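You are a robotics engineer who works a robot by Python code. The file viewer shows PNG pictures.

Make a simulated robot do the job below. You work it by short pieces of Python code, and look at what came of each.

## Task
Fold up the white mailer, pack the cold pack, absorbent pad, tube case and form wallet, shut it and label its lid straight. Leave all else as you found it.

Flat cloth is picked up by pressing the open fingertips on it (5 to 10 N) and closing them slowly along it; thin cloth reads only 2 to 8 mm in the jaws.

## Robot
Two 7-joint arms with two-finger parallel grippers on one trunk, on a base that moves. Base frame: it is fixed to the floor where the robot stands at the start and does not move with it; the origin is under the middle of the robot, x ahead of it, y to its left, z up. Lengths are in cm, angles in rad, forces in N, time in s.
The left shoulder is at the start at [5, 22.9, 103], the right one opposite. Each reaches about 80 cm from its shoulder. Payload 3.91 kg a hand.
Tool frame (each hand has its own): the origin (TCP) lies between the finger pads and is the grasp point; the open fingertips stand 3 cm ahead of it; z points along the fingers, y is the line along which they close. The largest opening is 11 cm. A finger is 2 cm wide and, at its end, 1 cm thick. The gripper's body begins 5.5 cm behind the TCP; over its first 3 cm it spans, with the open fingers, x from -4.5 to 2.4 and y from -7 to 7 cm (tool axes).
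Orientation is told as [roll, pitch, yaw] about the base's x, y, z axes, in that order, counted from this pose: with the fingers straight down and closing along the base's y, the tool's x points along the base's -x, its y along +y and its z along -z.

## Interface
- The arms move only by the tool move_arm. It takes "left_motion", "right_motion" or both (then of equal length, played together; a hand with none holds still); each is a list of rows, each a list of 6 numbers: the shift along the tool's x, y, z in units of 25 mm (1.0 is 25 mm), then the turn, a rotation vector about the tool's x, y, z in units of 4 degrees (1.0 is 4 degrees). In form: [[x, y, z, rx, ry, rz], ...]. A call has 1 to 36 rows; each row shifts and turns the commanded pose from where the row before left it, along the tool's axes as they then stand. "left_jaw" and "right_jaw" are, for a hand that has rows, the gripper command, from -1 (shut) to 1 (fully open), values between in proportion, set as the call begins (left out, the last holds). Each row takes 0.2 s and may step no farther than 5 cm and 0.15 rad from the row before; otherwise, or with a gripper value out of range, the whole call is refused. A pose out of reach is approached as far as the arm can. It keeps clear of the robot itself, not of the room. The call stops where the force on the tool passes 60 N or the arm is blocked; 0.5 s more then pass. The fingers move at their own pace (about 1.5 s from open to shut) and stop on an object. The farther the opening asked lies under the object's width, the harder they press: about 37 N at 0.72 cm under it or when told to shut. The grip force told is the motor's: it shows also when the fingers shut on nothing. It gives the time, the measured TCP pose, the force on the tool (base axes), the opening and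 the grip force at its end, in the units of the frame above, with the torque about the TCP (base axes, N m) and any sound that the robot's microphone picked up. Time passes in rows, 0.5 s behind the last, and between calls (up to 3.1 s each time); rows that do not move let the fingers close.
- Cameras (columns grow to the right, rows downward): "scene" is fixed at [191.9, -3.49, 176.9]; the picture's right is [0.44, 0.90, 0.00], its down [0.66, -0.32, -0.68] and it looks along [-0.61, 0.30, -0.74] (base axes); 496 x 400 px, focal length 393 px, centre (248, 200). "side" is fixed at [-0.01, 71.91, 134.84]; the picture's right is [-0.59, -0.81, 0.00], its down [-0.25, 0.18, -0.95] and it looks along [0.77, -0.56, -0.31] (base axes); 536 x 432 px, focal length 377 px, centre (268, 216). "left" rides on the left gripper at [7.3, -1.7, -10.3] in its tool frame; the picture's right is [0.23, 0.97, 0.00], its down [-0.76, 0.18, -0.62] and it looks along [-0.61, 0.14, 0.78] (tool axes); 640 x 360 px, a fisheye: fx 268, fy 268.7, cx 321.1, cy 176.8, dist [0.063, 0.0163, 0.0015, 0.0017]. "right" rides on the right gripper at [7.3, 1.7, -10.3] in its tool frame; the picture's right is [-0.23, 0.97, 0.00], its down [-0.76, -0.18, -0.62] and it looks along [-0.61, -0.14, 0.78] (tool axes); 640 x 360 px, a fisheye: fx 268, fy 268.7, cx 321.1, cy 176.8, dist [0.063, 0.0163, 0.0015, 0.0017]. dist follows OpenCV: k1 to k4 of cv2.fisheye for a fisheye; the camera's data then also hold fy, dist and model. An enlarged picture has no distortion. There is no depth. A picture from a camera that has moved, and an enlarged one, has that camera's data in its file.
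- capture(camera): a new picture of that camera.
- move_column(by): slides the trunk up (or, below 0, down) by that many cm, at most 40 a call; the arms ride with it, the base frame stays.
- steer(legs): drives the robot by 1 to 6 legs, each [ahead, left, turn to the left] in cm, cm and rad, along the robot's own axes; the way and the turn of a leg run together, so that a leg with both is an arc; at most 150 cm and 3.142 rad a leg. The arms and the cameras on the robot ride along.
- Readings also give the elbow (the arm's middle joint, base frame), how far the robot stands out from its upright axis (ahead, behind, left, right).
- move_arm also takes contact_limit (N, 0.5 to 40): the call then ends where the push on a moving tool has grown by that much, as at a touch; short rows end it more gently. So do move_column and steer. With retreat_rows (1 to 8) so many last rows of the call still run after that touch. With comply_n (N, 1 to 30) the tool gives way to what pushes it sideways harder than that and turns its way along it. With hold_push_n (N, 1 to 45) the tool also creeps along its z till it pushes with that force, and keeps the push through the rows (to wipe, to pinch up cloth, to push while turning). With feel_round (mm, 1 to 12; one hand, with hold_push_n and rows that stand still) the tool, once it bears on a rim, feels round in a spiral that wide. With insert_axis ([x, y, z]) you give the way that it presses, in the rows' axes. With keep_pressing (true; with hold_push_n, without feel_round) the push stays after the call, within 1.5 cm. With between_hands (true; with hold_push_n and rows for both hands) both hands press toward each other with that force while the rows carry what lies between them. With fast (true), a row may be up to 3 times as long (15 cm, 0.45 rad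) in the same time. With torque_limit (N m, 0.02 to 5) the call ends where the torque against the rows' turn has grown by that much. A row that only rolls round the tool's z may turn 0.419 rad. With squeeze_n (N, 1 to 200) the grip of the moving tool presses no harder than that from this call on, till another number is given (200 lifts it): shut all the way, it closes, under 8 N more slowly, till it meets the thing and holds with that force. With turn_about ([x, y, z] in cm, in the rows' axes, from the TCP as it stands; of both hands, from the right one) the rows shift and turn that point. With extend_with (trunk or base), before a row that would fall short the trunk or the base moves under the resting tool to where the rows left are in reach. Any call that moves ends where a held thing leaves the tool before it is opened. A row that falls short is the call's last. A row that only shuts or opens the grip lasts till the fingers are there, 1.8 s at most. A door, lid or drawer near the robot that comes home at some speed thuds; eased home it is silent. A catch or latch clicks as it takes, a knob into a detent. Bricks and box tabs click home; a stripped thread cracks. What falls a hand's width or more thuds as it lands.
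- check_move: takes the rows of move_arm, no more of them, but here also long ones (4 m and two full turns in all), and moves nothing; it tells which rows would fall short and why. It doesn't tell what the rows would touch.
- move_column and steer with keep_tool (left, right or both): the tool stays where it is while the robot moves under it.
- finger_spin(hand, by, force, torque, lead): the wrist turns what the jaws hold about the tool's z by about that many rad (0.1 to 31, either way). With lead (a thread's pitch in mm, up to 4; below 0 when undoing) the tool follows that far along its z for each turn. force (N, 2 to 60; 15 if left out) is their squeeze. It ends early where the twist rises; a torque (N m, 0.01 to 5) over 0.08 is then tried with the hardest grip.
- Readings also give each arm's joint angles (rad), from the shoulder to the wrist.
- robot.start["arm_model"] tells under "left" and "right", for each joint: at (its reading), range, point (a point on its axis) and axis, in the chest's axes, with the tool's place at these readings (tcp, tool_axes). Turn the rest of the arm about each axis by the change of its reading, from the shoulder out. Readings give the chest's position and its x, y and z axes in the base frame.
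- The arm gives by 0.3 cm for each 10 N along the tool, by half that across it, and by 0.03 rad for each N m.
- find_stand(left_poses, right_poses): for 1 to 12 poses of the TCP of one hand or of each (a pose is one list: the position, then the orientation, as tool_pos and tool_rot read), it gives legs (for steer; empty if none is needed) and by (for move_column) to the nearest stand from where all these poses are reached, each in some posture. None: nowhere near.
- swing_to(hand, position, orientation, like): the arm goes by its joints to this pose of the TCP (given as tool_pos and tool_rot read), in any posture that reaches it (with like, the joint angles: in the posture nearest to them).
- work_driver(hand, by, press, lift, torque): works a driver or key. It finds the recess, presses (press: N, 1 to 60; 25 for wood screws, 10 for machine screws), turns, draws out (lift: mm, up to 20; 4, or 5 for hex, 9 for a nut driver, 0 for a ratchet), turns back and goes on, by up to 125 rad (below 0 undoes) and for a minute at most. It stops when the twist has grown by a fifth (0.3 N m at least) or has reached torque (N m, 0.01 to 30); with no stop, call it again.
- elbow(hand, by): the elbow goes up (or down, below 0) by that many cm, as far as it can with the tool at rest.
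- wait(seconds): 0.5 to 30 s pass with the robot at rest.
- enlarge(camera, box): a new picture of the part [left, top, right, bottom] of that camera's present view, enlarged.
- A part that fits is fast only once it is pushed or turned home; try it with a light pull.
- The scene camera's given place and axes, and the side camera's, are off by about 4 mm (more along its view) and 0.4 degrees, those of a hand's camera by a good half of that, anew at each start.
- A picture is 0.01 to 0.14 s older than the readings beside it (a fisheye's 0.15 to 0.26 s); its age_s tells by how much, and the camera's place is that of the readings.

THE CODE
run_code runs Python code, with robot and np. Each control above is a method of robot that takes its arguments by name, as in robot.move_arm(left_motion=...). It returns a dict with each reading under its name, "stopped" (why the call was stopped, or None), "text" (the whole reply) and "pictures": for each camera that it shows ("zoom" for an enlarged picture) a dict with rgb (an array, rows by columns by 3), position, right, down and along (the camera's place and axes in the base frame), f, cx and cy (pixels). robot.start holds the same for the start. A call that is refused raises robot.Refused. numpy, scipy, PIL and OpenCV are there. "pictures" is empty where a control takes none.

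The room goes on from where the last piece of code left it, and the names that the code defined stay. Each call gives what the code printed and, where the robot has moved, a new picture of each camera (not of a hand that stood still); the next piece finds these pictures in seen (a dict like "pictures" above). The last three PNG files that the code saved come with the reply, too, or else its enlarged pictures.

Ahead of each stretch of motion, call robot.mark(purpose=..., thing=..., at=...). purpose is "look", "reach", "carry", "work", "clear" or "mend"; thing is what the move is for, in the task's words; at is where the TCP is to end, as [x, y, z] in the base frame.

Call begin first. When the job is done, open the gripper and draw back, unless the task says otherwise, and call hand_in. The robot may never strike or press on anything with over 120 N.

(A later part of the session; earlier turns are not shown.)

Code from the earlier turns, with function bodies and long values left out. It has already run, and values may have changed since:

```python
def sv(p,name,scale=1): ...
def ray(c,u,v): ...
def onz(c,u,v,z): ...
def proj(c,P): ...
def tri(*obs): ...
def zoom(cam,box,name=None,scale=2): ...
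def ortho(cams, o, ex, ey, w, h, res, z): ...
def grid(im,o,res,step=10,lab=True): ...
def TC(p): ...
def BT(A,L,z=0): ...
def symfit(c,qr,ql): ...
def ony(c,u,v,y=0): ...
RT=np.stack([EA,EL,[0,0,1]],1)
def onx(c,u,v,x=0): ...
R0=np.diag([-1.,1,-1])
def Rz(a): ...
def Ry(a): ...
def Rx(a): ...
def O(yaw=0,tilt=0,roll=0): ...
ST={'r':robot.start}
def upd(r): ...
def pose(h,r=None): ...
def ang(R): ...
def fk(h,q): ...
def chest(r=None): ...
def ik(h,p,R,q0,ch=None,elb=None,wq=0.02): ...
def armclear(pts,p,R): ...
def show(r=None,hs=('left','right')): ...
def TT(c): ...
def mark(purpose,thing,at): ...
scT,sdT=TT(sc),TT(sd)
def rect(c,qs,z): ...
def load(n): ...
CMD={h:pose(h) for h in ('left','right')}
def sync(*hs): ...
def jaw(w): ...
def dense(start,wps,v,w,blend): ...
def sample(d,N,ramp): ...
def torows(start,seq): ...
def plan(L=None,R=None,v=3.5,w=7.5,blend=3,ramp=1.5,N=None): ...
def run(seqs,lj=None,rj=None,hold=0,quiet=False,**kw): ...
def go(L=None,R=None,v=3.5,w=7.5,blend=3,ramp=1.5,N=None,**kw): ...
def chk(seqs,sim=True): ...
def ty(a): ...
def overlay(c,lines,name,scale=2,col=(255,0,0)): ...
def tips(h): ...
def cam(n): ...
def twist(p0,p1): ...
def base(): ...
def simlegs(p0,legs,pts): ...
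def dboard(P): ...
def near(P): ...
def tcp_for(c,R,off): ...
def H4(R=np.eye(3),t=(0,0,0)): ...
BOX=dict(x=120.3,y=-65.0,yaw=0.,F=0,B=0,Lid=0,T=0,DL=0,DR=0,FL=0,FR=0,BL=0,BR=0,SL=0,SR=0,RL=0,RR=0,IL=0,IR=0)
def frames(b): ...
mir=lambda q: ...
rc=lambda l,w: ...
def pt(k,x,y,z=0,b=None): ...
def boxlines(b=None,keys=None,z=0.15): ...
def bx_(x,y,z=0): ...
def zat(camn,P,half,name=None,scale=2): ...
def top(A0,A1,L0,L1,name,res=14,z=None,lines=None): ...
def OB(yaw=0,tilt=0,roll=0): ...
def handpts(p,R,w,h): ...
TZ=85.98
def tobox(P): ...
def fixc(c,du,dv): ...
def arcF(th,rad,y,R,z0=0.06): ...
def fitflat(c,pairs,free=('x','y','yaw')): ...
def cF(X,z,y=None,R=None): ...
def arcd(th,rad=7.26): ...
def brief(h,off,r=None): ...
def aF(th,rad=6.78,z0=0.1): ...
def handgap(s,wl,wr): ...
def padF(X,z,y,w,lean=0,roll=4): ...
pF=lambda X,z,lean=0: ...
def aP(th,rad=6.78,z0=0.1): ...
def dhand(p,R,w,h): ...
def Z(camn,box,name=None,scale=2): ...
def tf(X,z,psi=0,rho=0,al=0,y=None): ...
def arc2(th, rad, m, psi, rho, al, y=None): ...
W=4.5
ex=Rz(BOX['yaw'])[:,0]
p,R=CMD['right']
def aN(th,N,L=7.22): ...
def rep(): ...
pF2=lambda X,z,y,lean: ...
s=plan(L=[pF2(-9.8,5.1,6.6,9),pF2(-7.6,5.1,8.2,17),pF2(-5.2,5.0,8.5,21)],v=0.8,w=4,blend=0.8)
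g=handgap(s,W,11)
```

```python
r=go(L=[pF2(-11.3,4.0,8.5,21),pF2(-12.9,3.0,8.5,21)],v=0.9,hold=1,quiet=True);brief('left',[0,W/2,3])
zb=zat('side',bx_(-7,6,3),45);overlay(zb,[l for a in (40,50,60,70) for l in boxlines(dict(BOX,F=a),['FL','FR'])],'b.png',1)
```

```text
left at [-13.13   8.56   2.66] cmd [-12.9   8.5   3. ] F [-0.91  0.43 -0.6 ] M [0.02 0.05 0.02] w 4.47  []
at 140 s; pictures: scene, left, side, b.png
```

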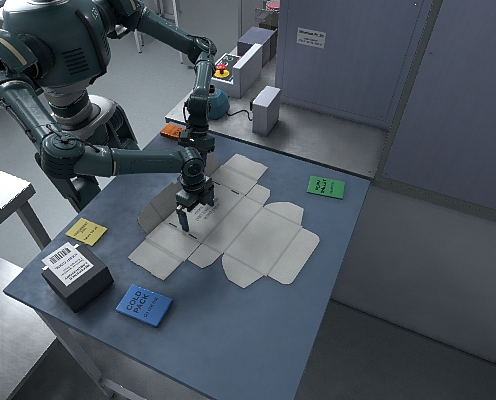

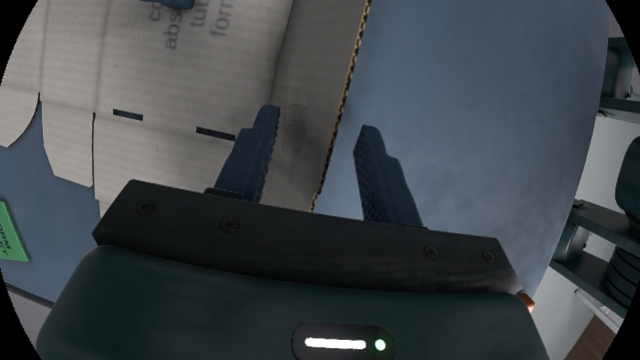

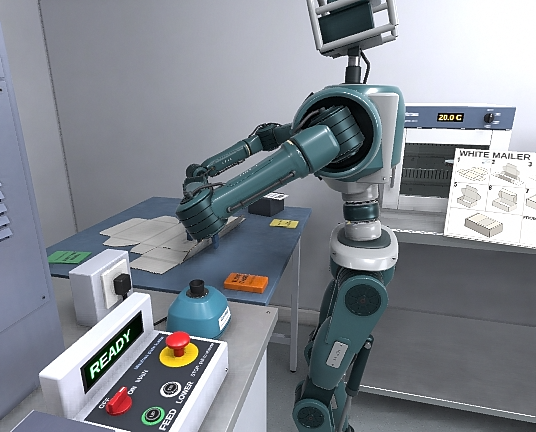

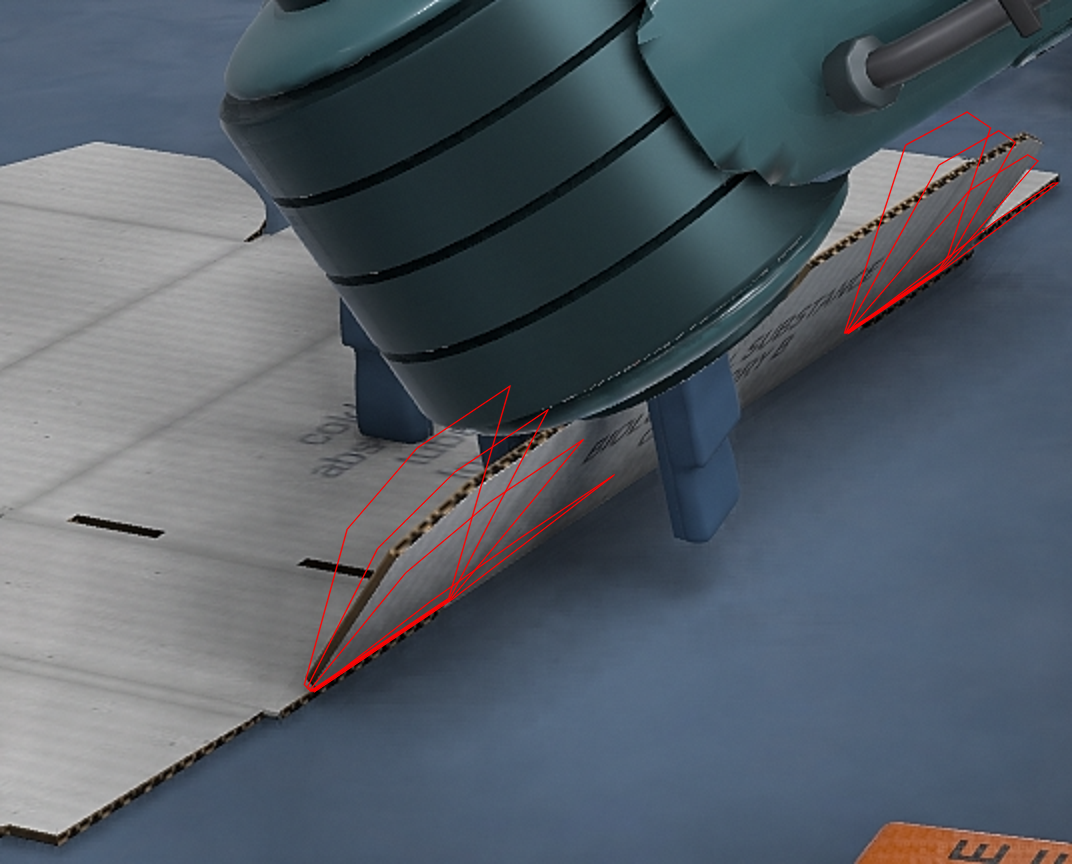

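```python
BOX['F']=55
def oF(th,rho=5.2):
    t=np.radians(th);return pF2(-7.15-rho*np.cos(t)-0.15*np.sin(t)+0.2*np.sin(t),0.15+rho*np.sin(t)-0.15*np.cos(t)+0.45,8.5,21)
s=plan(L=[pF2(-11.2,4.3,8.5,21),pF2(-9.3,5.2,8.5,21)]+[oF(a) for a in (90,110,130,147)],v=1.3,w=4,blend=0.8);g=handgap(s,W,11);print(g.min())
mark('work','white mailer front wall',s['left'][-1][0])
r=run(s,hold=3,quiet=True);brief('left',[0,W/2,3])
za=zat('side',bx_(-5,6,3),45);overlay(za,[l for a in (140,150) for l in boxlines(dict(BOX,F=a),['FL','FR'])],'a.png',1)
r=go(L=[oF(a) for a in (130,110,90)]+[pF2(-10.6,4.8,8.5,21)],v=1.3,hold=1,blend=.8,quiet=True);brief('left',[0,W/2,3])
zb=zat('side',bx_(-7,6,3),45);overlay(zb,[l for a in (70,80,90) for l in boxlines(dict(BOX,F=a),['FL','FR'])],'b.png',1)
```

```text
3.546626550194284
left at [-3.41  8.47  3.79] cmd [-2.76  8.5   3.56] F [-9.69  1.13  5.6 ] M [ 0.01  0.44 -0.03] w 4.55  []
left at [-10.92   8.5    4.42] cmd [-10.6   8.5   4.8] F [-0.53  0.08 -0.3 ] M [-0.    0.01  0.04] w 4.46  []
at 146 s; pictures: scene, left, side, a.png, b.png
```

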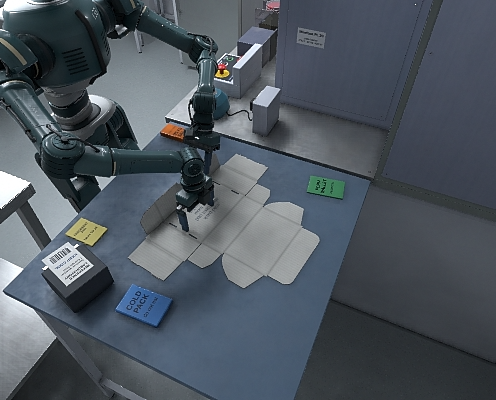

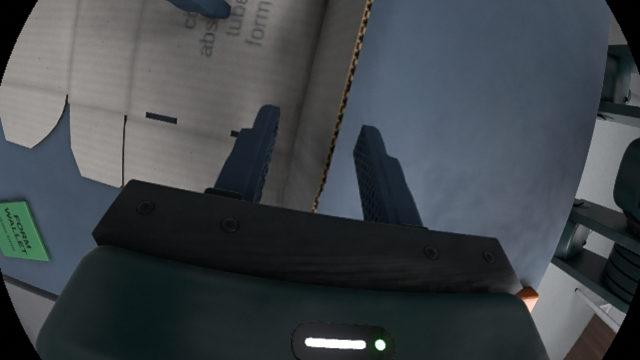

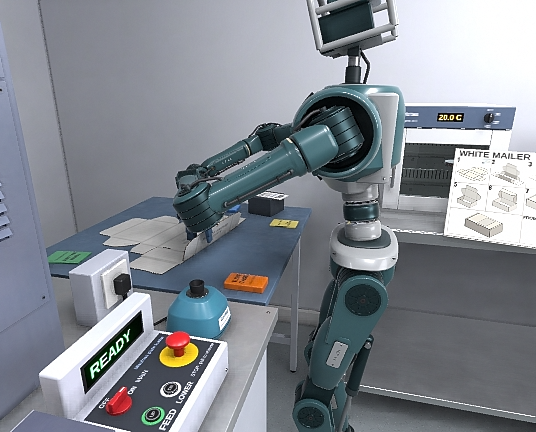

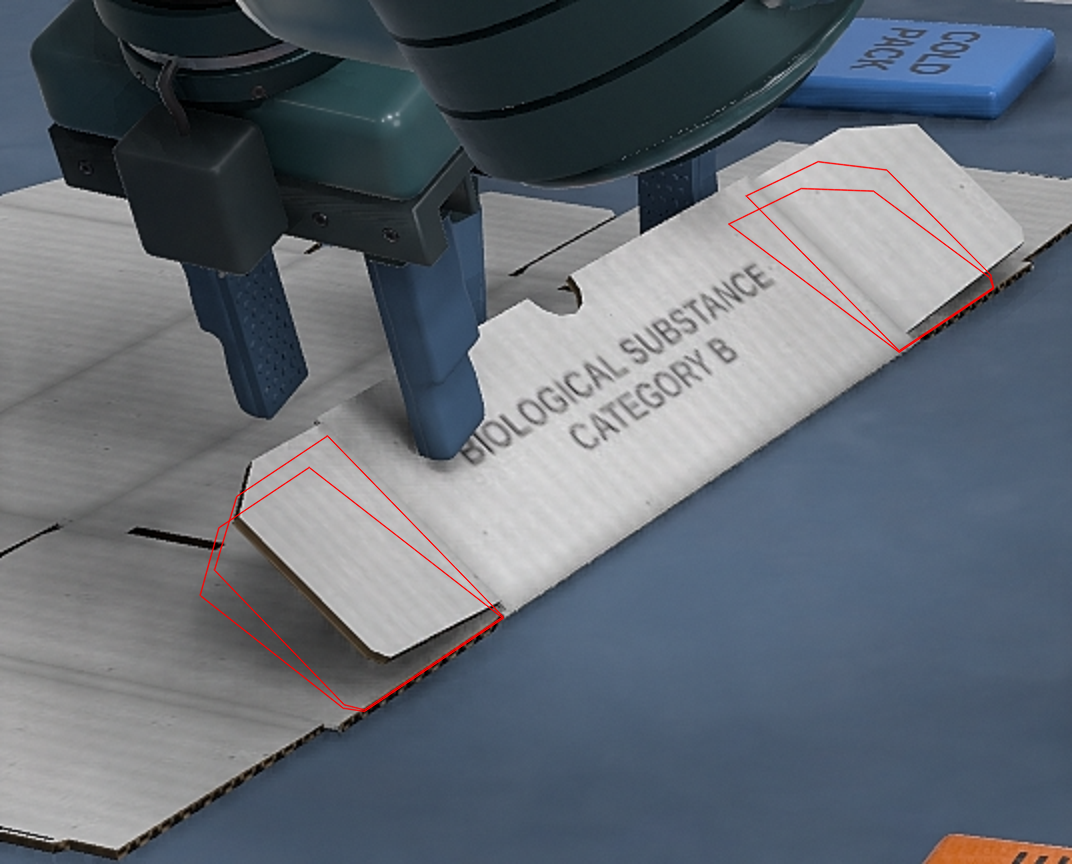

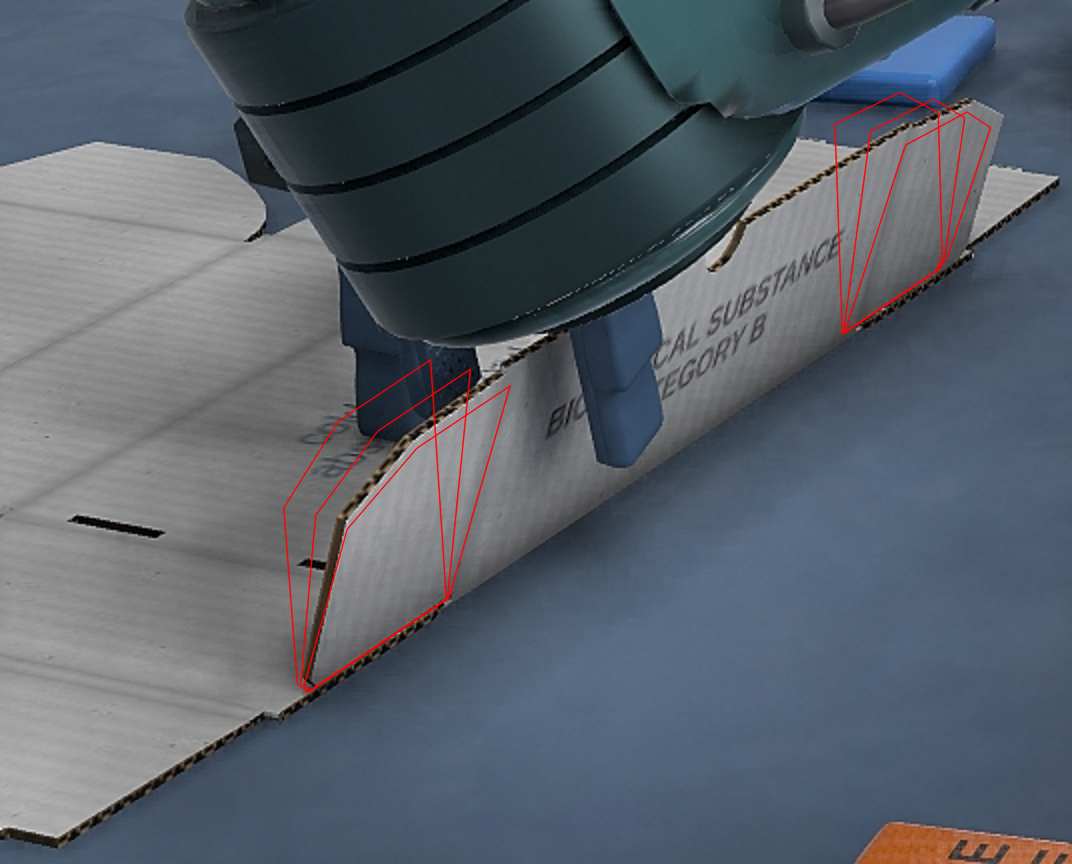

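```python
BOX['F']=71
def wallF(h,Y,n,th=None):
    t=np.radians(th or BOX['F']);return bx_(-7.15-h*np.cos(t)+n*np.sin(t),Y,0.15+h*np.sin(t)+n*np.cos(t))
RW=OB(90,0,-(90-74))@ty(22)
W6=6.0
def lead(u,n,h=3.2,R=None): R=RW if R is None else R;return (tcp_for(wallF(h,10.95+u,n,74),R,[0,-(W6/2+.5),3]),R)
p,R=CMD['left']
wp=[(p+[0,0.8,3.6],R),lead(3.6,-1.6,8.0),lead(4.6,-1.8,3.8)]
s1=plan(L=wp,v=1.8,w=5,blend=1.5);chk(s1);print(handgap(s1,W6,11))
sw=[lead(4.7,1.2),lead(3.2,4.0),lead(0.3,5.2),lead(-2.8,4.6),lead(-4.0,3.5)]
print(handgap({'left':sw},W6,11),[tobox(a[0]+a[1]@[0,W6/2+.5,3]) for a in wp+sw])
c0_=CMD['left'];CMD['left']=s1['left'][-1];s2=plan(L=sw,v=1.2,blend=1.2);CMD['left']=c0_
q=np.array(ST['r']['left_joint angles'])
for a in wp+sw:
    q,e,pts=ik('left',*a,q);print(e.round(2),pts[3],q)
```

```text
11 rows: every row is in reach
  left q [ 0.92  0.7  -1.39  1.89 -2.13  1.01 -0.62] err 0.00 elb [ 71.66  -3.94 111.54] minclr [93.5 94.2 94.5 95.5]
[ 6.06  6.17  7.05  8.5   9.94 11.41 12.89 14.07 14.31 14.12 14.09]
[13.03 10.61  7.49  4.87  4.69] [array([-11.96,   9.25,   8.3 ]), array([-17.62,  14.55,   5.47]), array([-16.66,  15.55,   1.38]), array([-13.61,  15.65,   1.63]), array([-10.92,  14.15,   2.4 ]), array([-9.76, 11.25,  2.73]), array([-10.34,   8.15,   2.56]), array([-11.4 ,   6.95,   2.26])]
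0.0 [ 78.27 -11.93 113.9 ] [ 1.11  0.4  -1.33  1.61 -1.85  1.28 -0.6 ]
0.0 [ 72.25  -3.74 112.61] [ 0.96  0.71 -1.35  1.99 -2.11  1.11 -0.55]
0.0 [ 71.58  -3.96 111.38] [ 0.91  0.7  -1.38  1.89 -2.13  1.02 -0.63]
0.0 [ 72.91  -5.27 111.6 ] [ 0.95  0.64 -1.37  1.78 -2.07  1.02 -0.7 ]
0.0 [ 74.68  -7.49 111.73] [ 0.98  0.56 -1.36  1.67 -2.03  1.04 -0.73]
0.0 [ 76.08 -10.05 111.51] [ 1.    0.47 -1.36  1.61 -2.05  1.06 -0.7 ]
0.0 [ 76.71 -12.06 110.95] [ 1.    0.4  -1.38  1.61 -2.1   1.07 -0.62]
0.0 [ 76.62 -12.52 110.51] [ 0.99  0.38 -1.39  1.63 -2.14  1.08 -0.58]
at 146 s; pictures: scene, side
```

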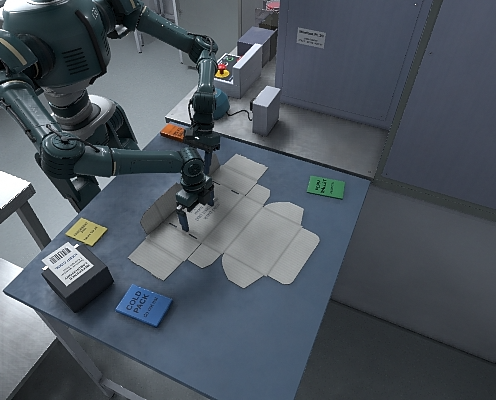

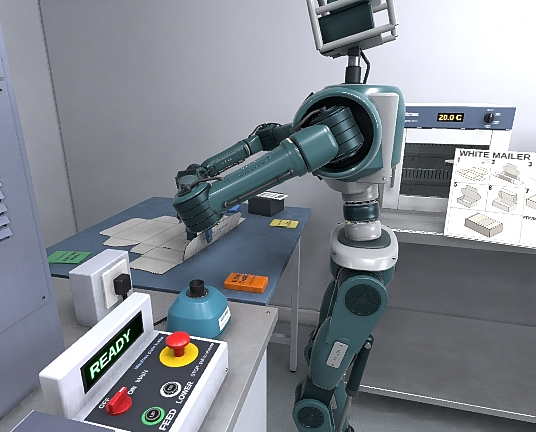

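```python
p,R=CMD['left']
wp=[(p+[0,0.8,4.0],R),lead(3.6,-1.9,8.9),lead(4.6,-1.8,3.9)]
mark('reach','white mailer left front ear',wp[-1][0])
r=go(L=wp,v=1.9,w=5,blend=1.2,lj=W6,quiet=True)
mark('work','white mailer left front ear',sw[-1][0])
r=go(L=[lead(4.7,1.2,3.4),lead(3.2,4.0,3.4),lead(0.3,5.2,3.4),lead(-2.8,4.6,3.4),lead(-4.0,3.5,3.4)],v=1.3,blend=1.2,quiet=True);brief('left',[0,-3.5,3])
za=zat('side',bx_(-7,8,3),45,'a.png')
```

```text
left at [-5.01  7.19  4.1 ] cmd [-4.72  6.95  4.38] F [ 0.88 -0.29  0.4 ] M [-0.03 -0.03  0.02] w 5.96  []
at 153 s; pictures: scene, left, side, a.png
```

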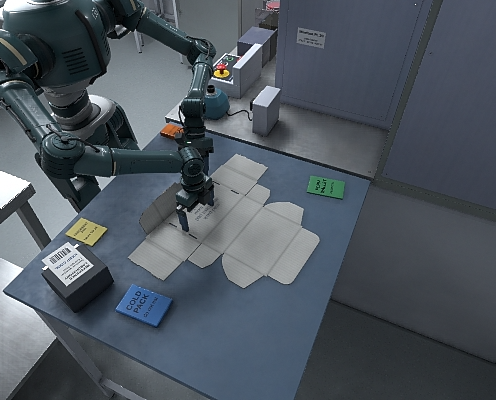

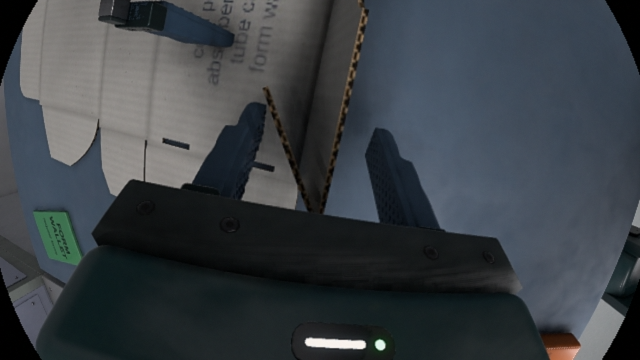

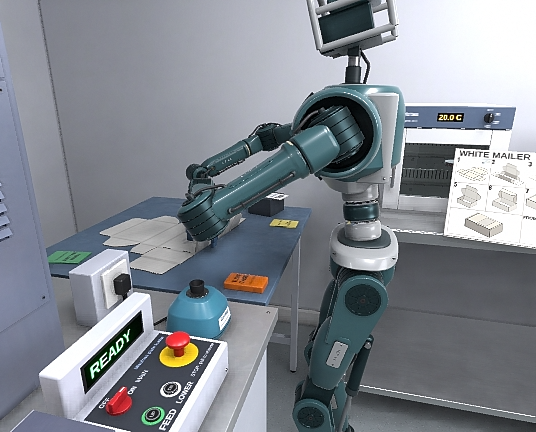

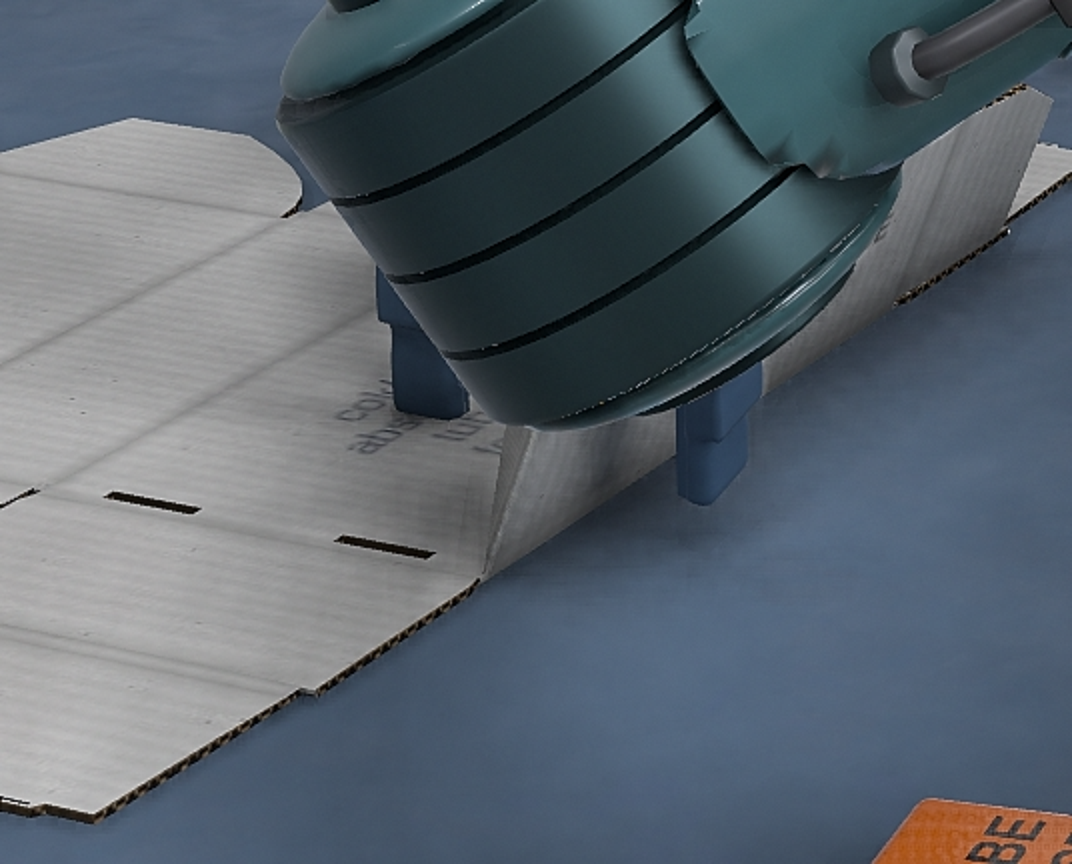

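```python
p,R=CMD['left']
r=run({'left':[(p+R@[0,-0.35,0],R)]*2},lj=0,squeeze_n=9,hold=3,quiet=True);brief('left',[0,0,3])
sync('right');p,R=CMD['right']
mark('clear','white mailer floor',p+[0,0,1.5])
r=go(R=[(p+[0,0,2.6],R)],v=1.0,quiet=True);brief('right',[0,0,3]);print(ang(pose('right')[1]));brief('left',[0,0,3])
sv(cam('left'),'a.png',1.5)
```

```text
left at [-8.18  7.07  3.19] cmd [-7.75  6.95  3.51] F [-0.09  1.22 -0.2 ] M [ 0.01 -0.05  0.01] w 3.93  []
right at [-0.18 -4.02  0.69] cmd [ 0.53 -3.84  2.91] F [2.69 0.61 4.8 ] M [ 0.35 -0.08 -0.23] w 11.02  []
[-7.76 -0.34 -3.5 ]
left at [-8.1   7.12  3.13] cmd [-7.75  6.95  3.51] F [-1.46  0.29  0.3 ] M [0.04 0.05 0.01] w 1.4  []
at 156 s; pictures: scene, right, left, side, a.png
```

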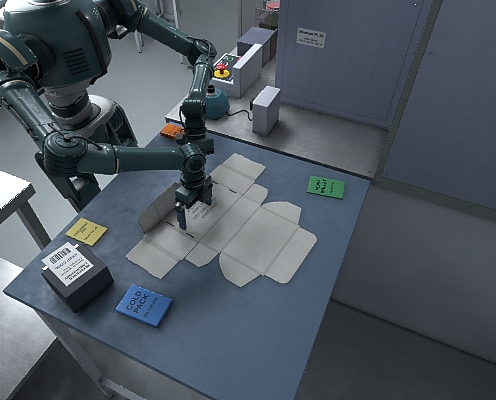

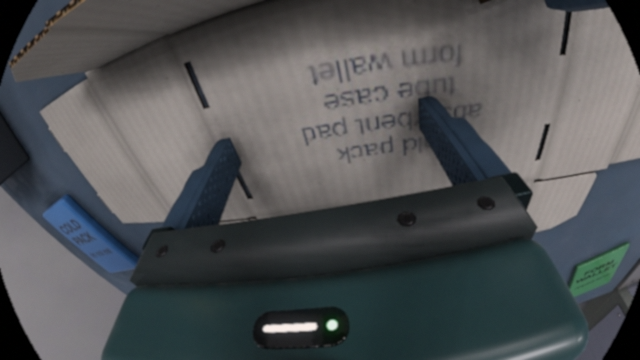

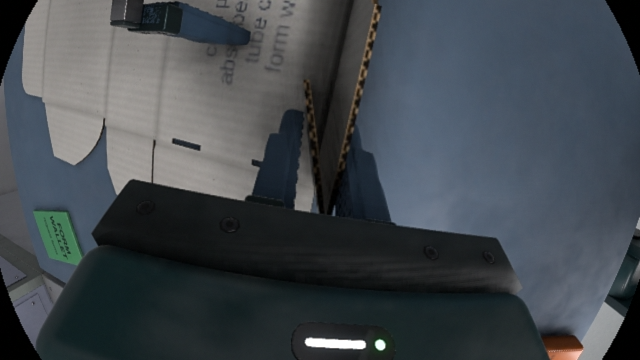

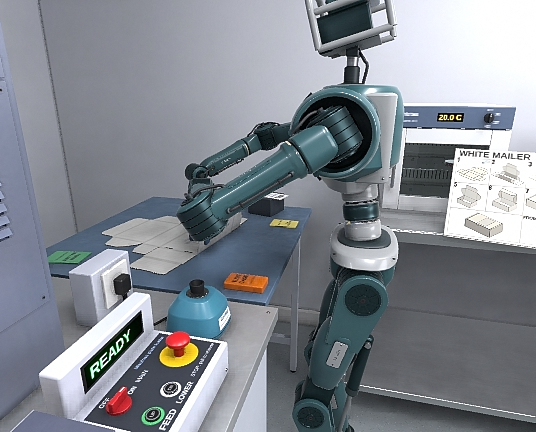

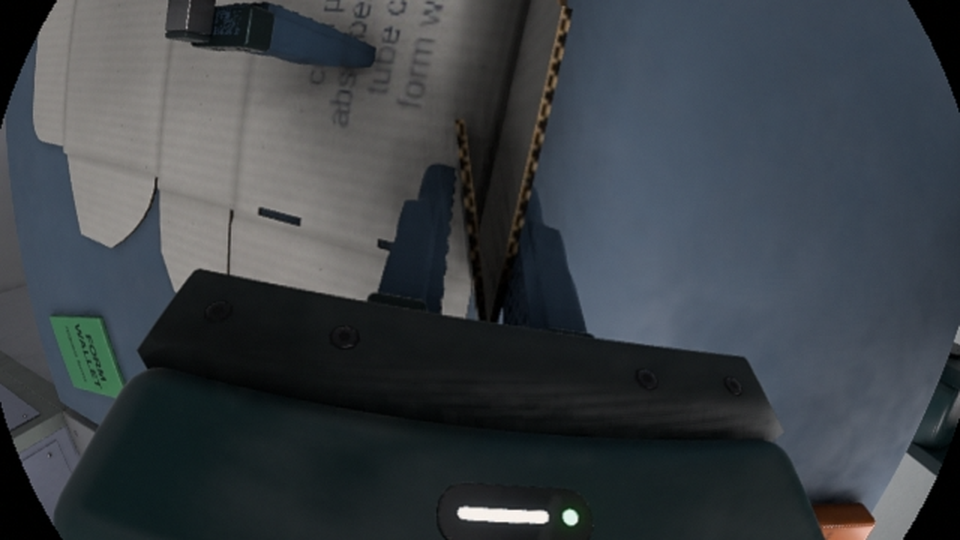

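```python
sync('right');p,R=CMD['right']
r=go(R=[(p+[0,0,1.6],OB())],v=1.0,quiet=True);brief('right',[0,0,3]);print(ang(pose('right')[1]));brief('left',[0,0,3]);print(r['left_grip_force'])
sync('right')
top(80,125,-26,-86,'a.png',res=19)
sv(cam('left'),'b.png',1.5)
```

```text
right at [-0.42 -4.    1.71] cmd [-0.16 -3.84  2.28] F [-0.38  0.34 -0.5 ] M [-0.01 -0.   -0.01] w 11.02  []
[-7.82 -0.34 -1.09]
left at [-8.03  7.02  3.14] cmd [-7.75  6.95  3.51] F [-0.24 -0.21  0.1 ] M [-0.02  0.    0.01] w 0.89  []
6.3
at 157 s; pictures: scene, right, left, side, a.png, b.png
```

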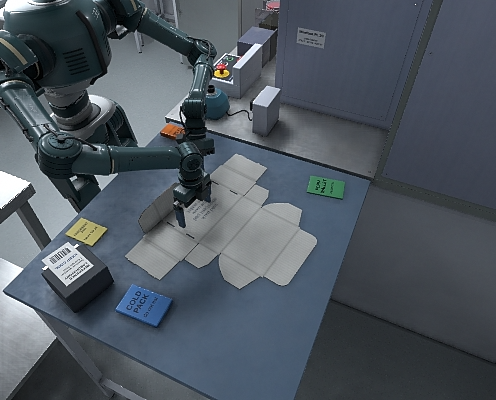

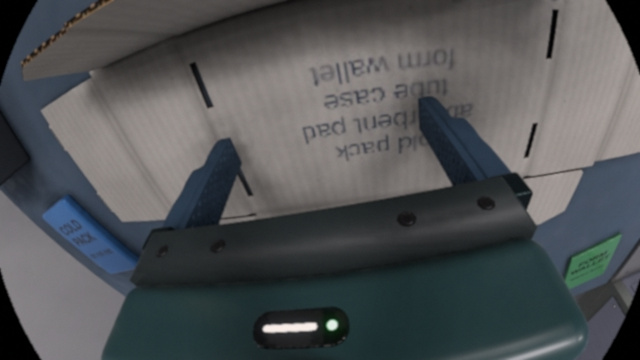

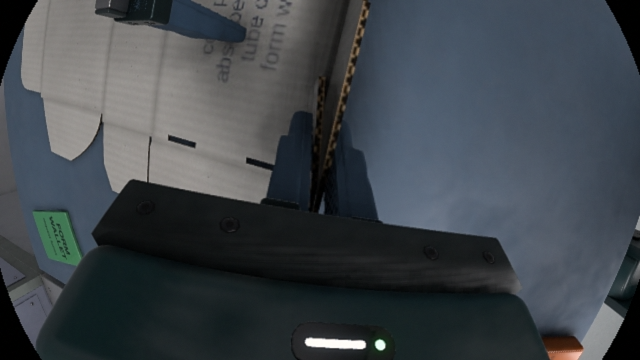

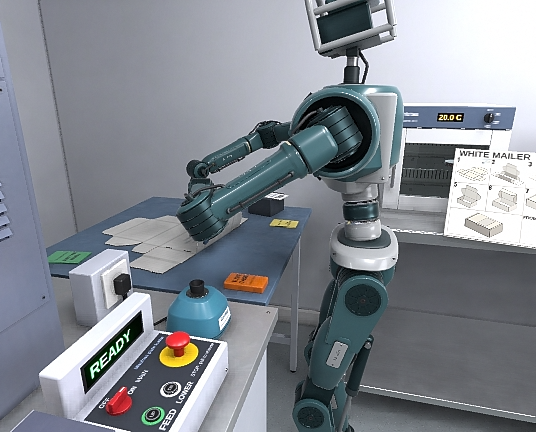

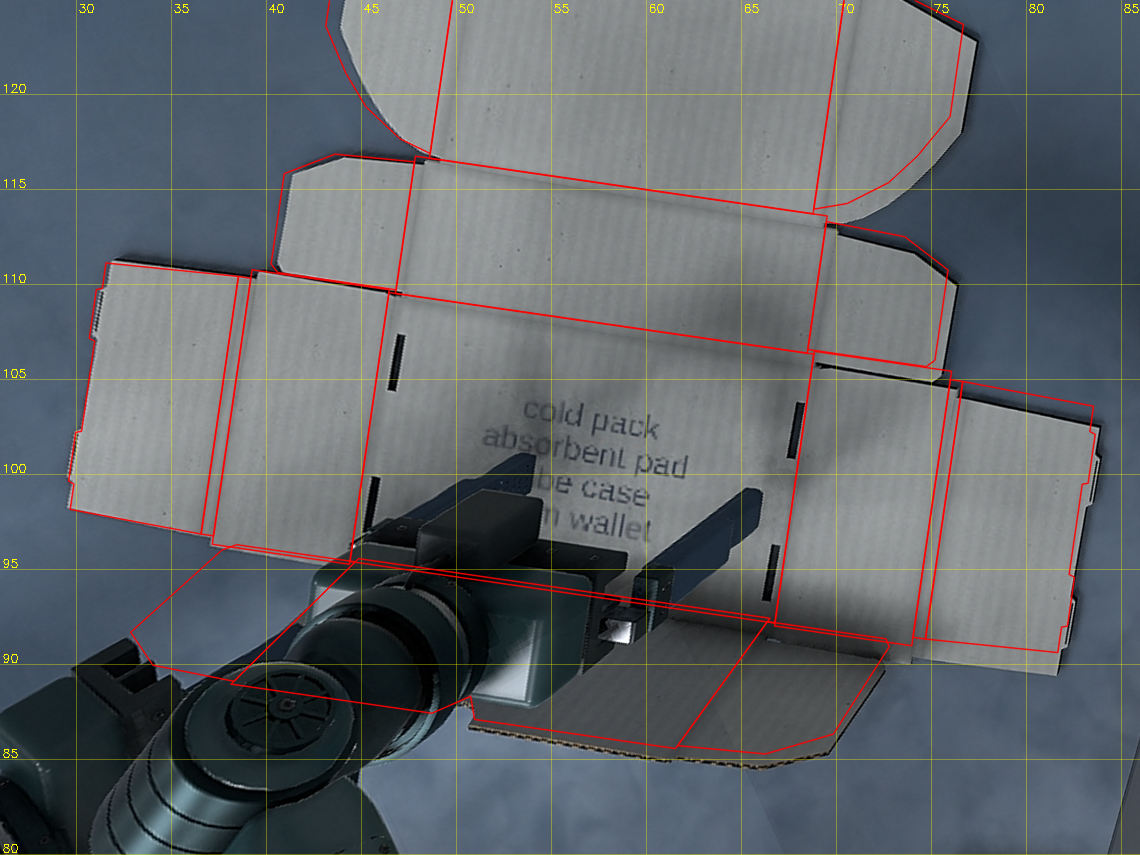

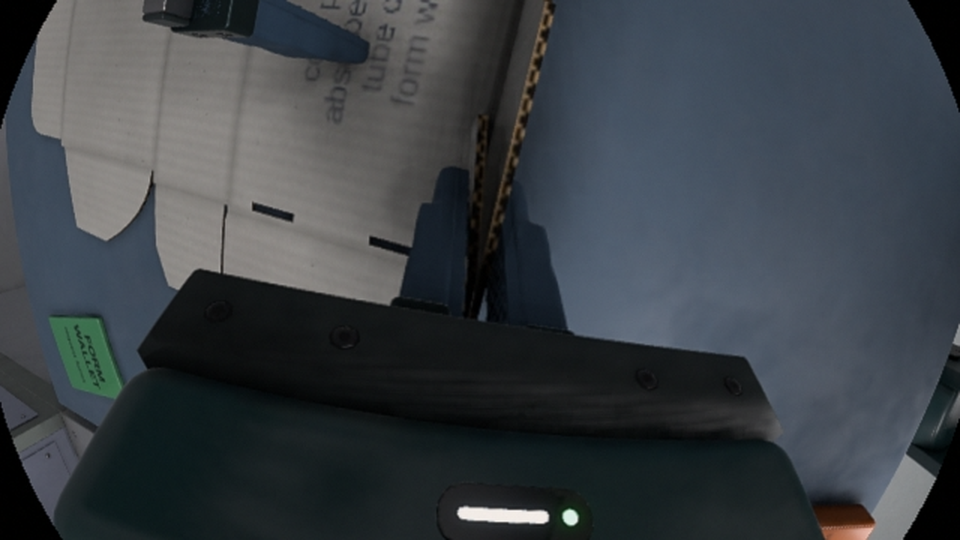

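```python
BOX.update(x=100.3,y=-56.75,yaw=-9.6,FL=170)
def moved(pr,x,y,yaw):
    M=Rz(yaw-BOX['yaw']);o=np.array([BOX['x'],BOX['y'],0]);return (M@(pr[0]-o)+[x,y,0],M@pr[1])
tl_=moved(CMD['left'],91,-54,-0.7);tl_=(tl_[0]+[0,0,0.1],tl_[1])
tr_=(np.array([91,-58.5,TZ+0.3+3+1.0]),O(0))
s=plan(L=[tl_],R=[tr_],v=1.5,w=2);print(handgap(s,1,10).min())
mark('carry','white mailer',tl_[0])
r=run(s,rj=10,hold=1,quiet=True)
BOX.update(x=91,y=-54,yaw=0)
brief('left',[0,0,3]);brief('right',[0,0,3]);print(ang(pose('right')[1]))
top(72,130,-22,-90,'a.png',res=17)
```

```text
4.349320948380673
left at [-7.62  7.29  3.51] cmd [-7.28  7.1   3.61] F [-0.32 -0.39 -1.1 ] M [-0.04  0.02 -0.01] w 0.88  []
right at [-0.11 -4.48  1.52] cmd [ 0.  -4.5  1.3] F [-0.27 -0.81 -0.3 ] M [-0.02  0.01 -0.02] w 10.01  []
[-0.25  0.17  0.11]
at 160 s; pictures: scene, right, left, side, a.png
```

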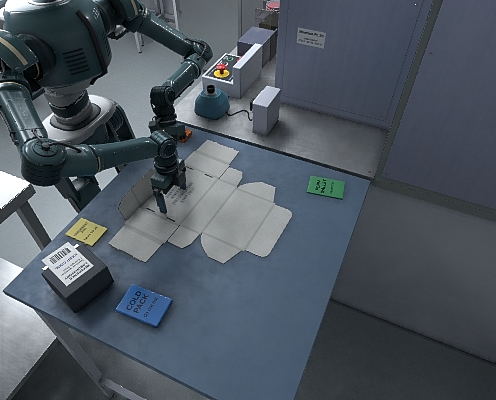

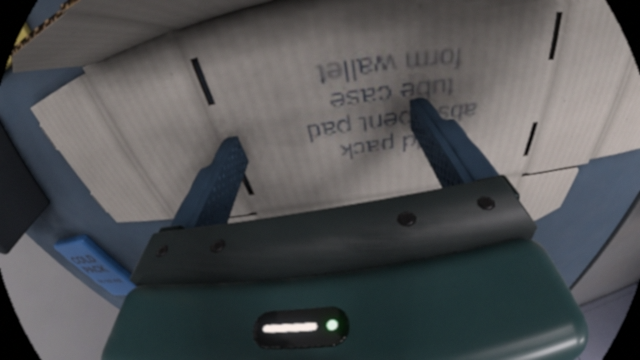

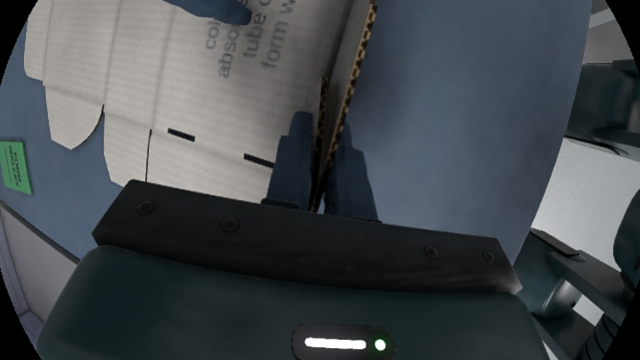

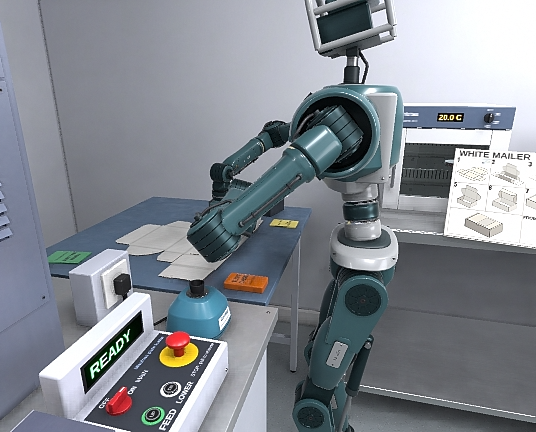

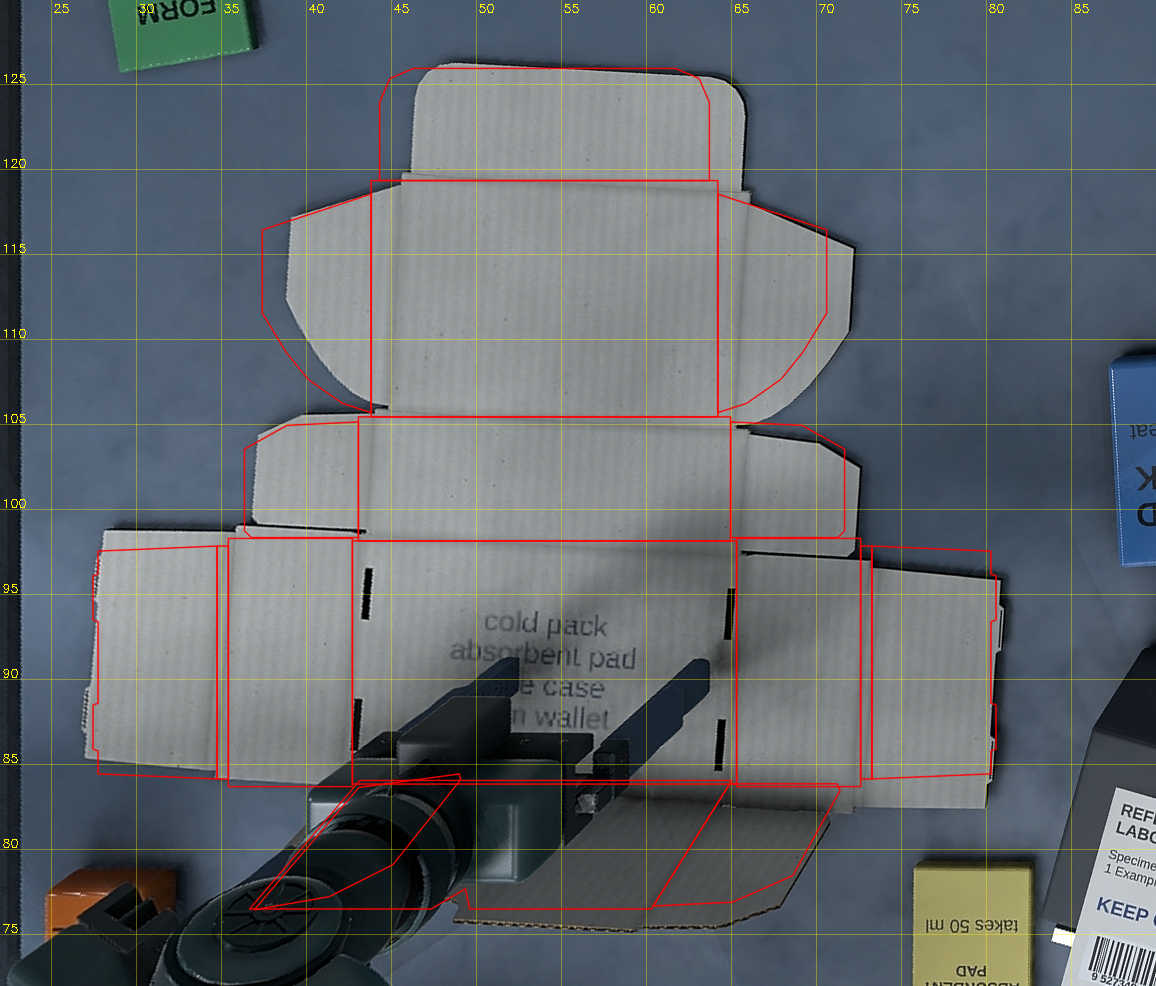

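```python
BOX.update(x=90.65,y=-53.98,yaw=-3.2)
show(hs=('left',))
def hold(h,P,R,N):
    "press with N at tip point P; keeps CMD near the true command"
    tgt=(tcp_for(P,R,[0,0,3]),R)
    s={h:plan(**{h[0].upper():[tgt]},v=0.6,ramp=0)[h]}
    r=run(s,hold=3,hold_push_n=N,keep_pressing=True,quiet=True)
    CMD[h]=(pose(h)[0]-[0,0,0.045*N],R);brief(h,[0,0,3]);return r
sync('right')
mark('work','white mailer floor, held down',bx_(0,-4.5,3.3))
r=hold('right',bx_(0,-4.3,0.2),OB(0,0,-1.5),34)
W=4.5
def padY(X,Y,z,sg=1,roll=5,w=None,tilt=0,yaw=0):
    "pad edge of the outer finger at (X, sg*Y, z); the inner finger is raised by roll"
    w=W if w is None else w;R=Rz(BOX['yaw']+yaw)@Rx(-sg*roll)@Ry(-tilt)@R0;return (tcp_for(bx_(X,sg*Y,z),R,[0,sg*w/2,3]),R)
p,R=CMD['left']
mark('clear','white mailer left front ear',p-5.5*R[:,2])
r=run({'left':[(p,R)]},lj=W,hold=1,squeeze_n=200,quiet=True)
s=plan(L=[(p-6.5*R[:,2],R),(padY(3,18.5,9)[0],OB(30,0,-5)),padY(10.1,18.3,2.0),padY(10.1,18.15,0.08)],v=2.8,w=8,blend=2);chk(s);print(handgap(s,W,10).min())
mark('reach','white mailer left back ear',s['left'][-1][0])
r=run(s,quiet=True);brief('left',[0,W/2,3])
za=zat('side',bx_(0,10,3),45);overlay(za,[l for a in (70,80,90) for l in boxlines(dict(BOX,FL=a),['FL'])]+boxlines(None,['F']),'a.png',1)
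```

```text
t 159.8 stopped: None chest [ 47.9  -46.01 126.44] hd 1.4
  left tcp [ 82.59 -45.6   92.16] tip [ 83.38 -46.71  89.49] ytr [ 84.14 -20.97 -17.53] F [-0.32 -0.39 -1.1 ] M [-0.04  0.02 -0.01] w 0.88 5.9
     q [ 0.84  0.52 -1.45  2.07 -2.48  1.24 -0.12] elb [ 72.99  -8.94 107.99] clr [93.5 94.2 94.5 95.5]
right at [ 0.42 -4.28  0.25] cmd [ 0.4  -4.35 -1.28] F [-1.91 -9.11 32.9 ] M [0.6  0.15 0.54] w 9.92  []
17 rows: every row is in reach
  left q [ 1.19  0.24 -1.51  1.06 -1.82  1.3  -2.4 ] err 0.00 elb [ 80.33 -16.77 115.02] minclr [93.5 94.2 94.5 95.5]
5.336869355055519
left at [ 9.86 18.03  0.16] cmd [10.1  18.15  0.08] F [1.59 0.33 3.8 ] M [0.14 0.02 0.05] w 4.47  []
at 167 s; pictures: scene, right, left, side, a.png
```

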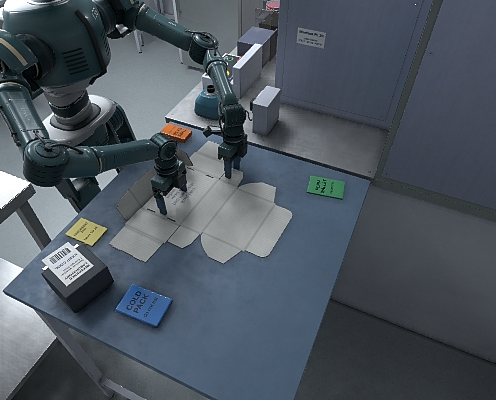

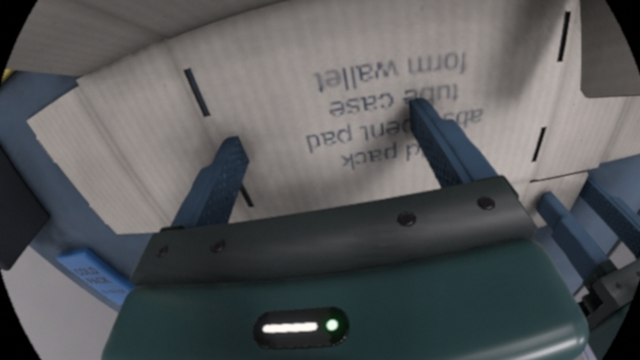

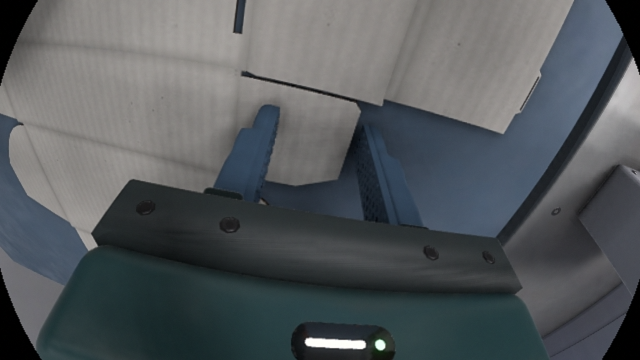

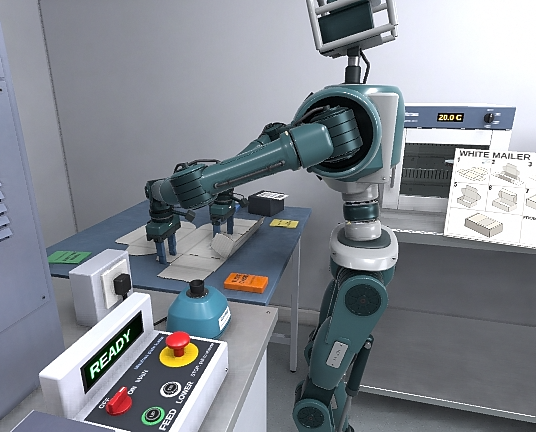

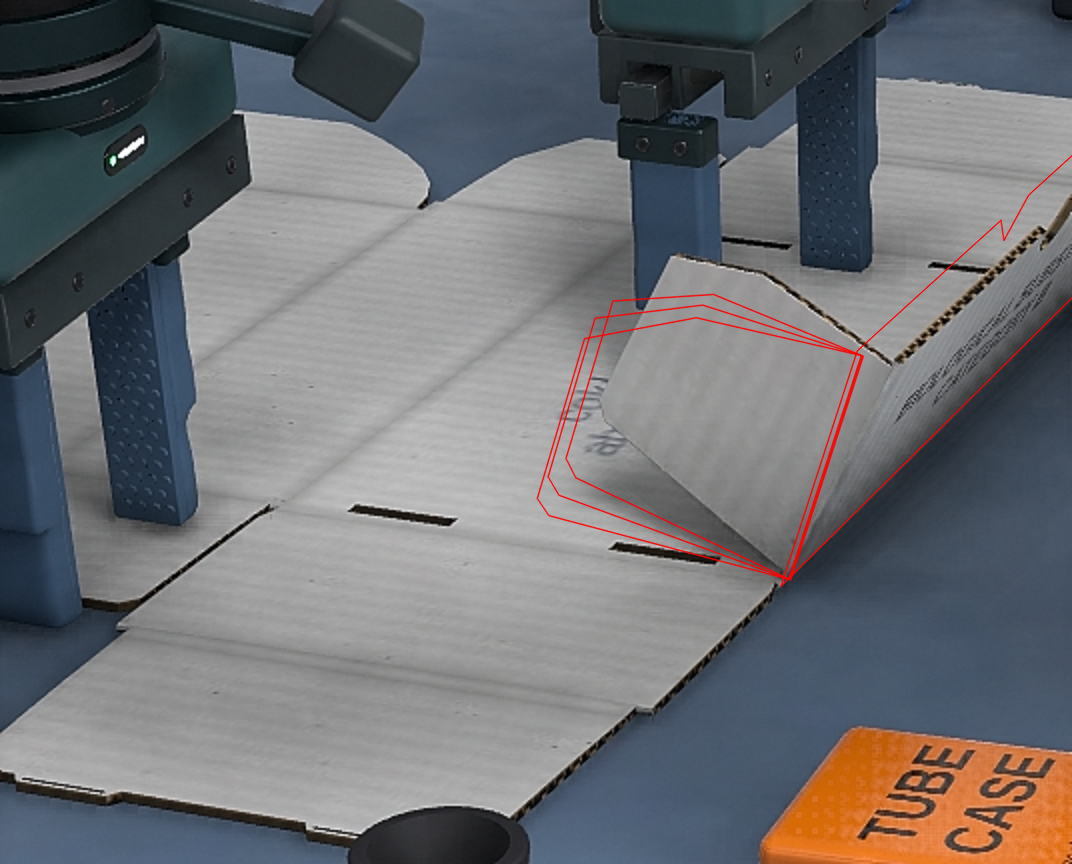

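```python
fitflat(za,[('FL',(6.7,5.4,0),(675,256)),('FL',(4.2,6.8,0),(766,272)),('FL',(6.7,0.6,0),(602,403)),('FL',(0,7.0,0),(892,362)),('F',(7.15,-1.05,0),(1040,229))],free=('F','FL'))
print('vortex top',tri((sdT,196.5,282),(scT,211,88)))
top(72,112,-22,-86,'a.png',res=18)
zb=zat('scene',bx_(-5,-3,3),45);overlay(zb,boxlines(),'b.png',1)
```

```text
{'F': 63.78, 'FL': 104.13} res [ 2. 14.  2. 11.  8. 13. -1. 12. -5.  8.]
vortex top (array([ 78.39, -10.21,  96.44]), [0.15, 0.15])
at 167 s; pictures: a.png, b.png
```

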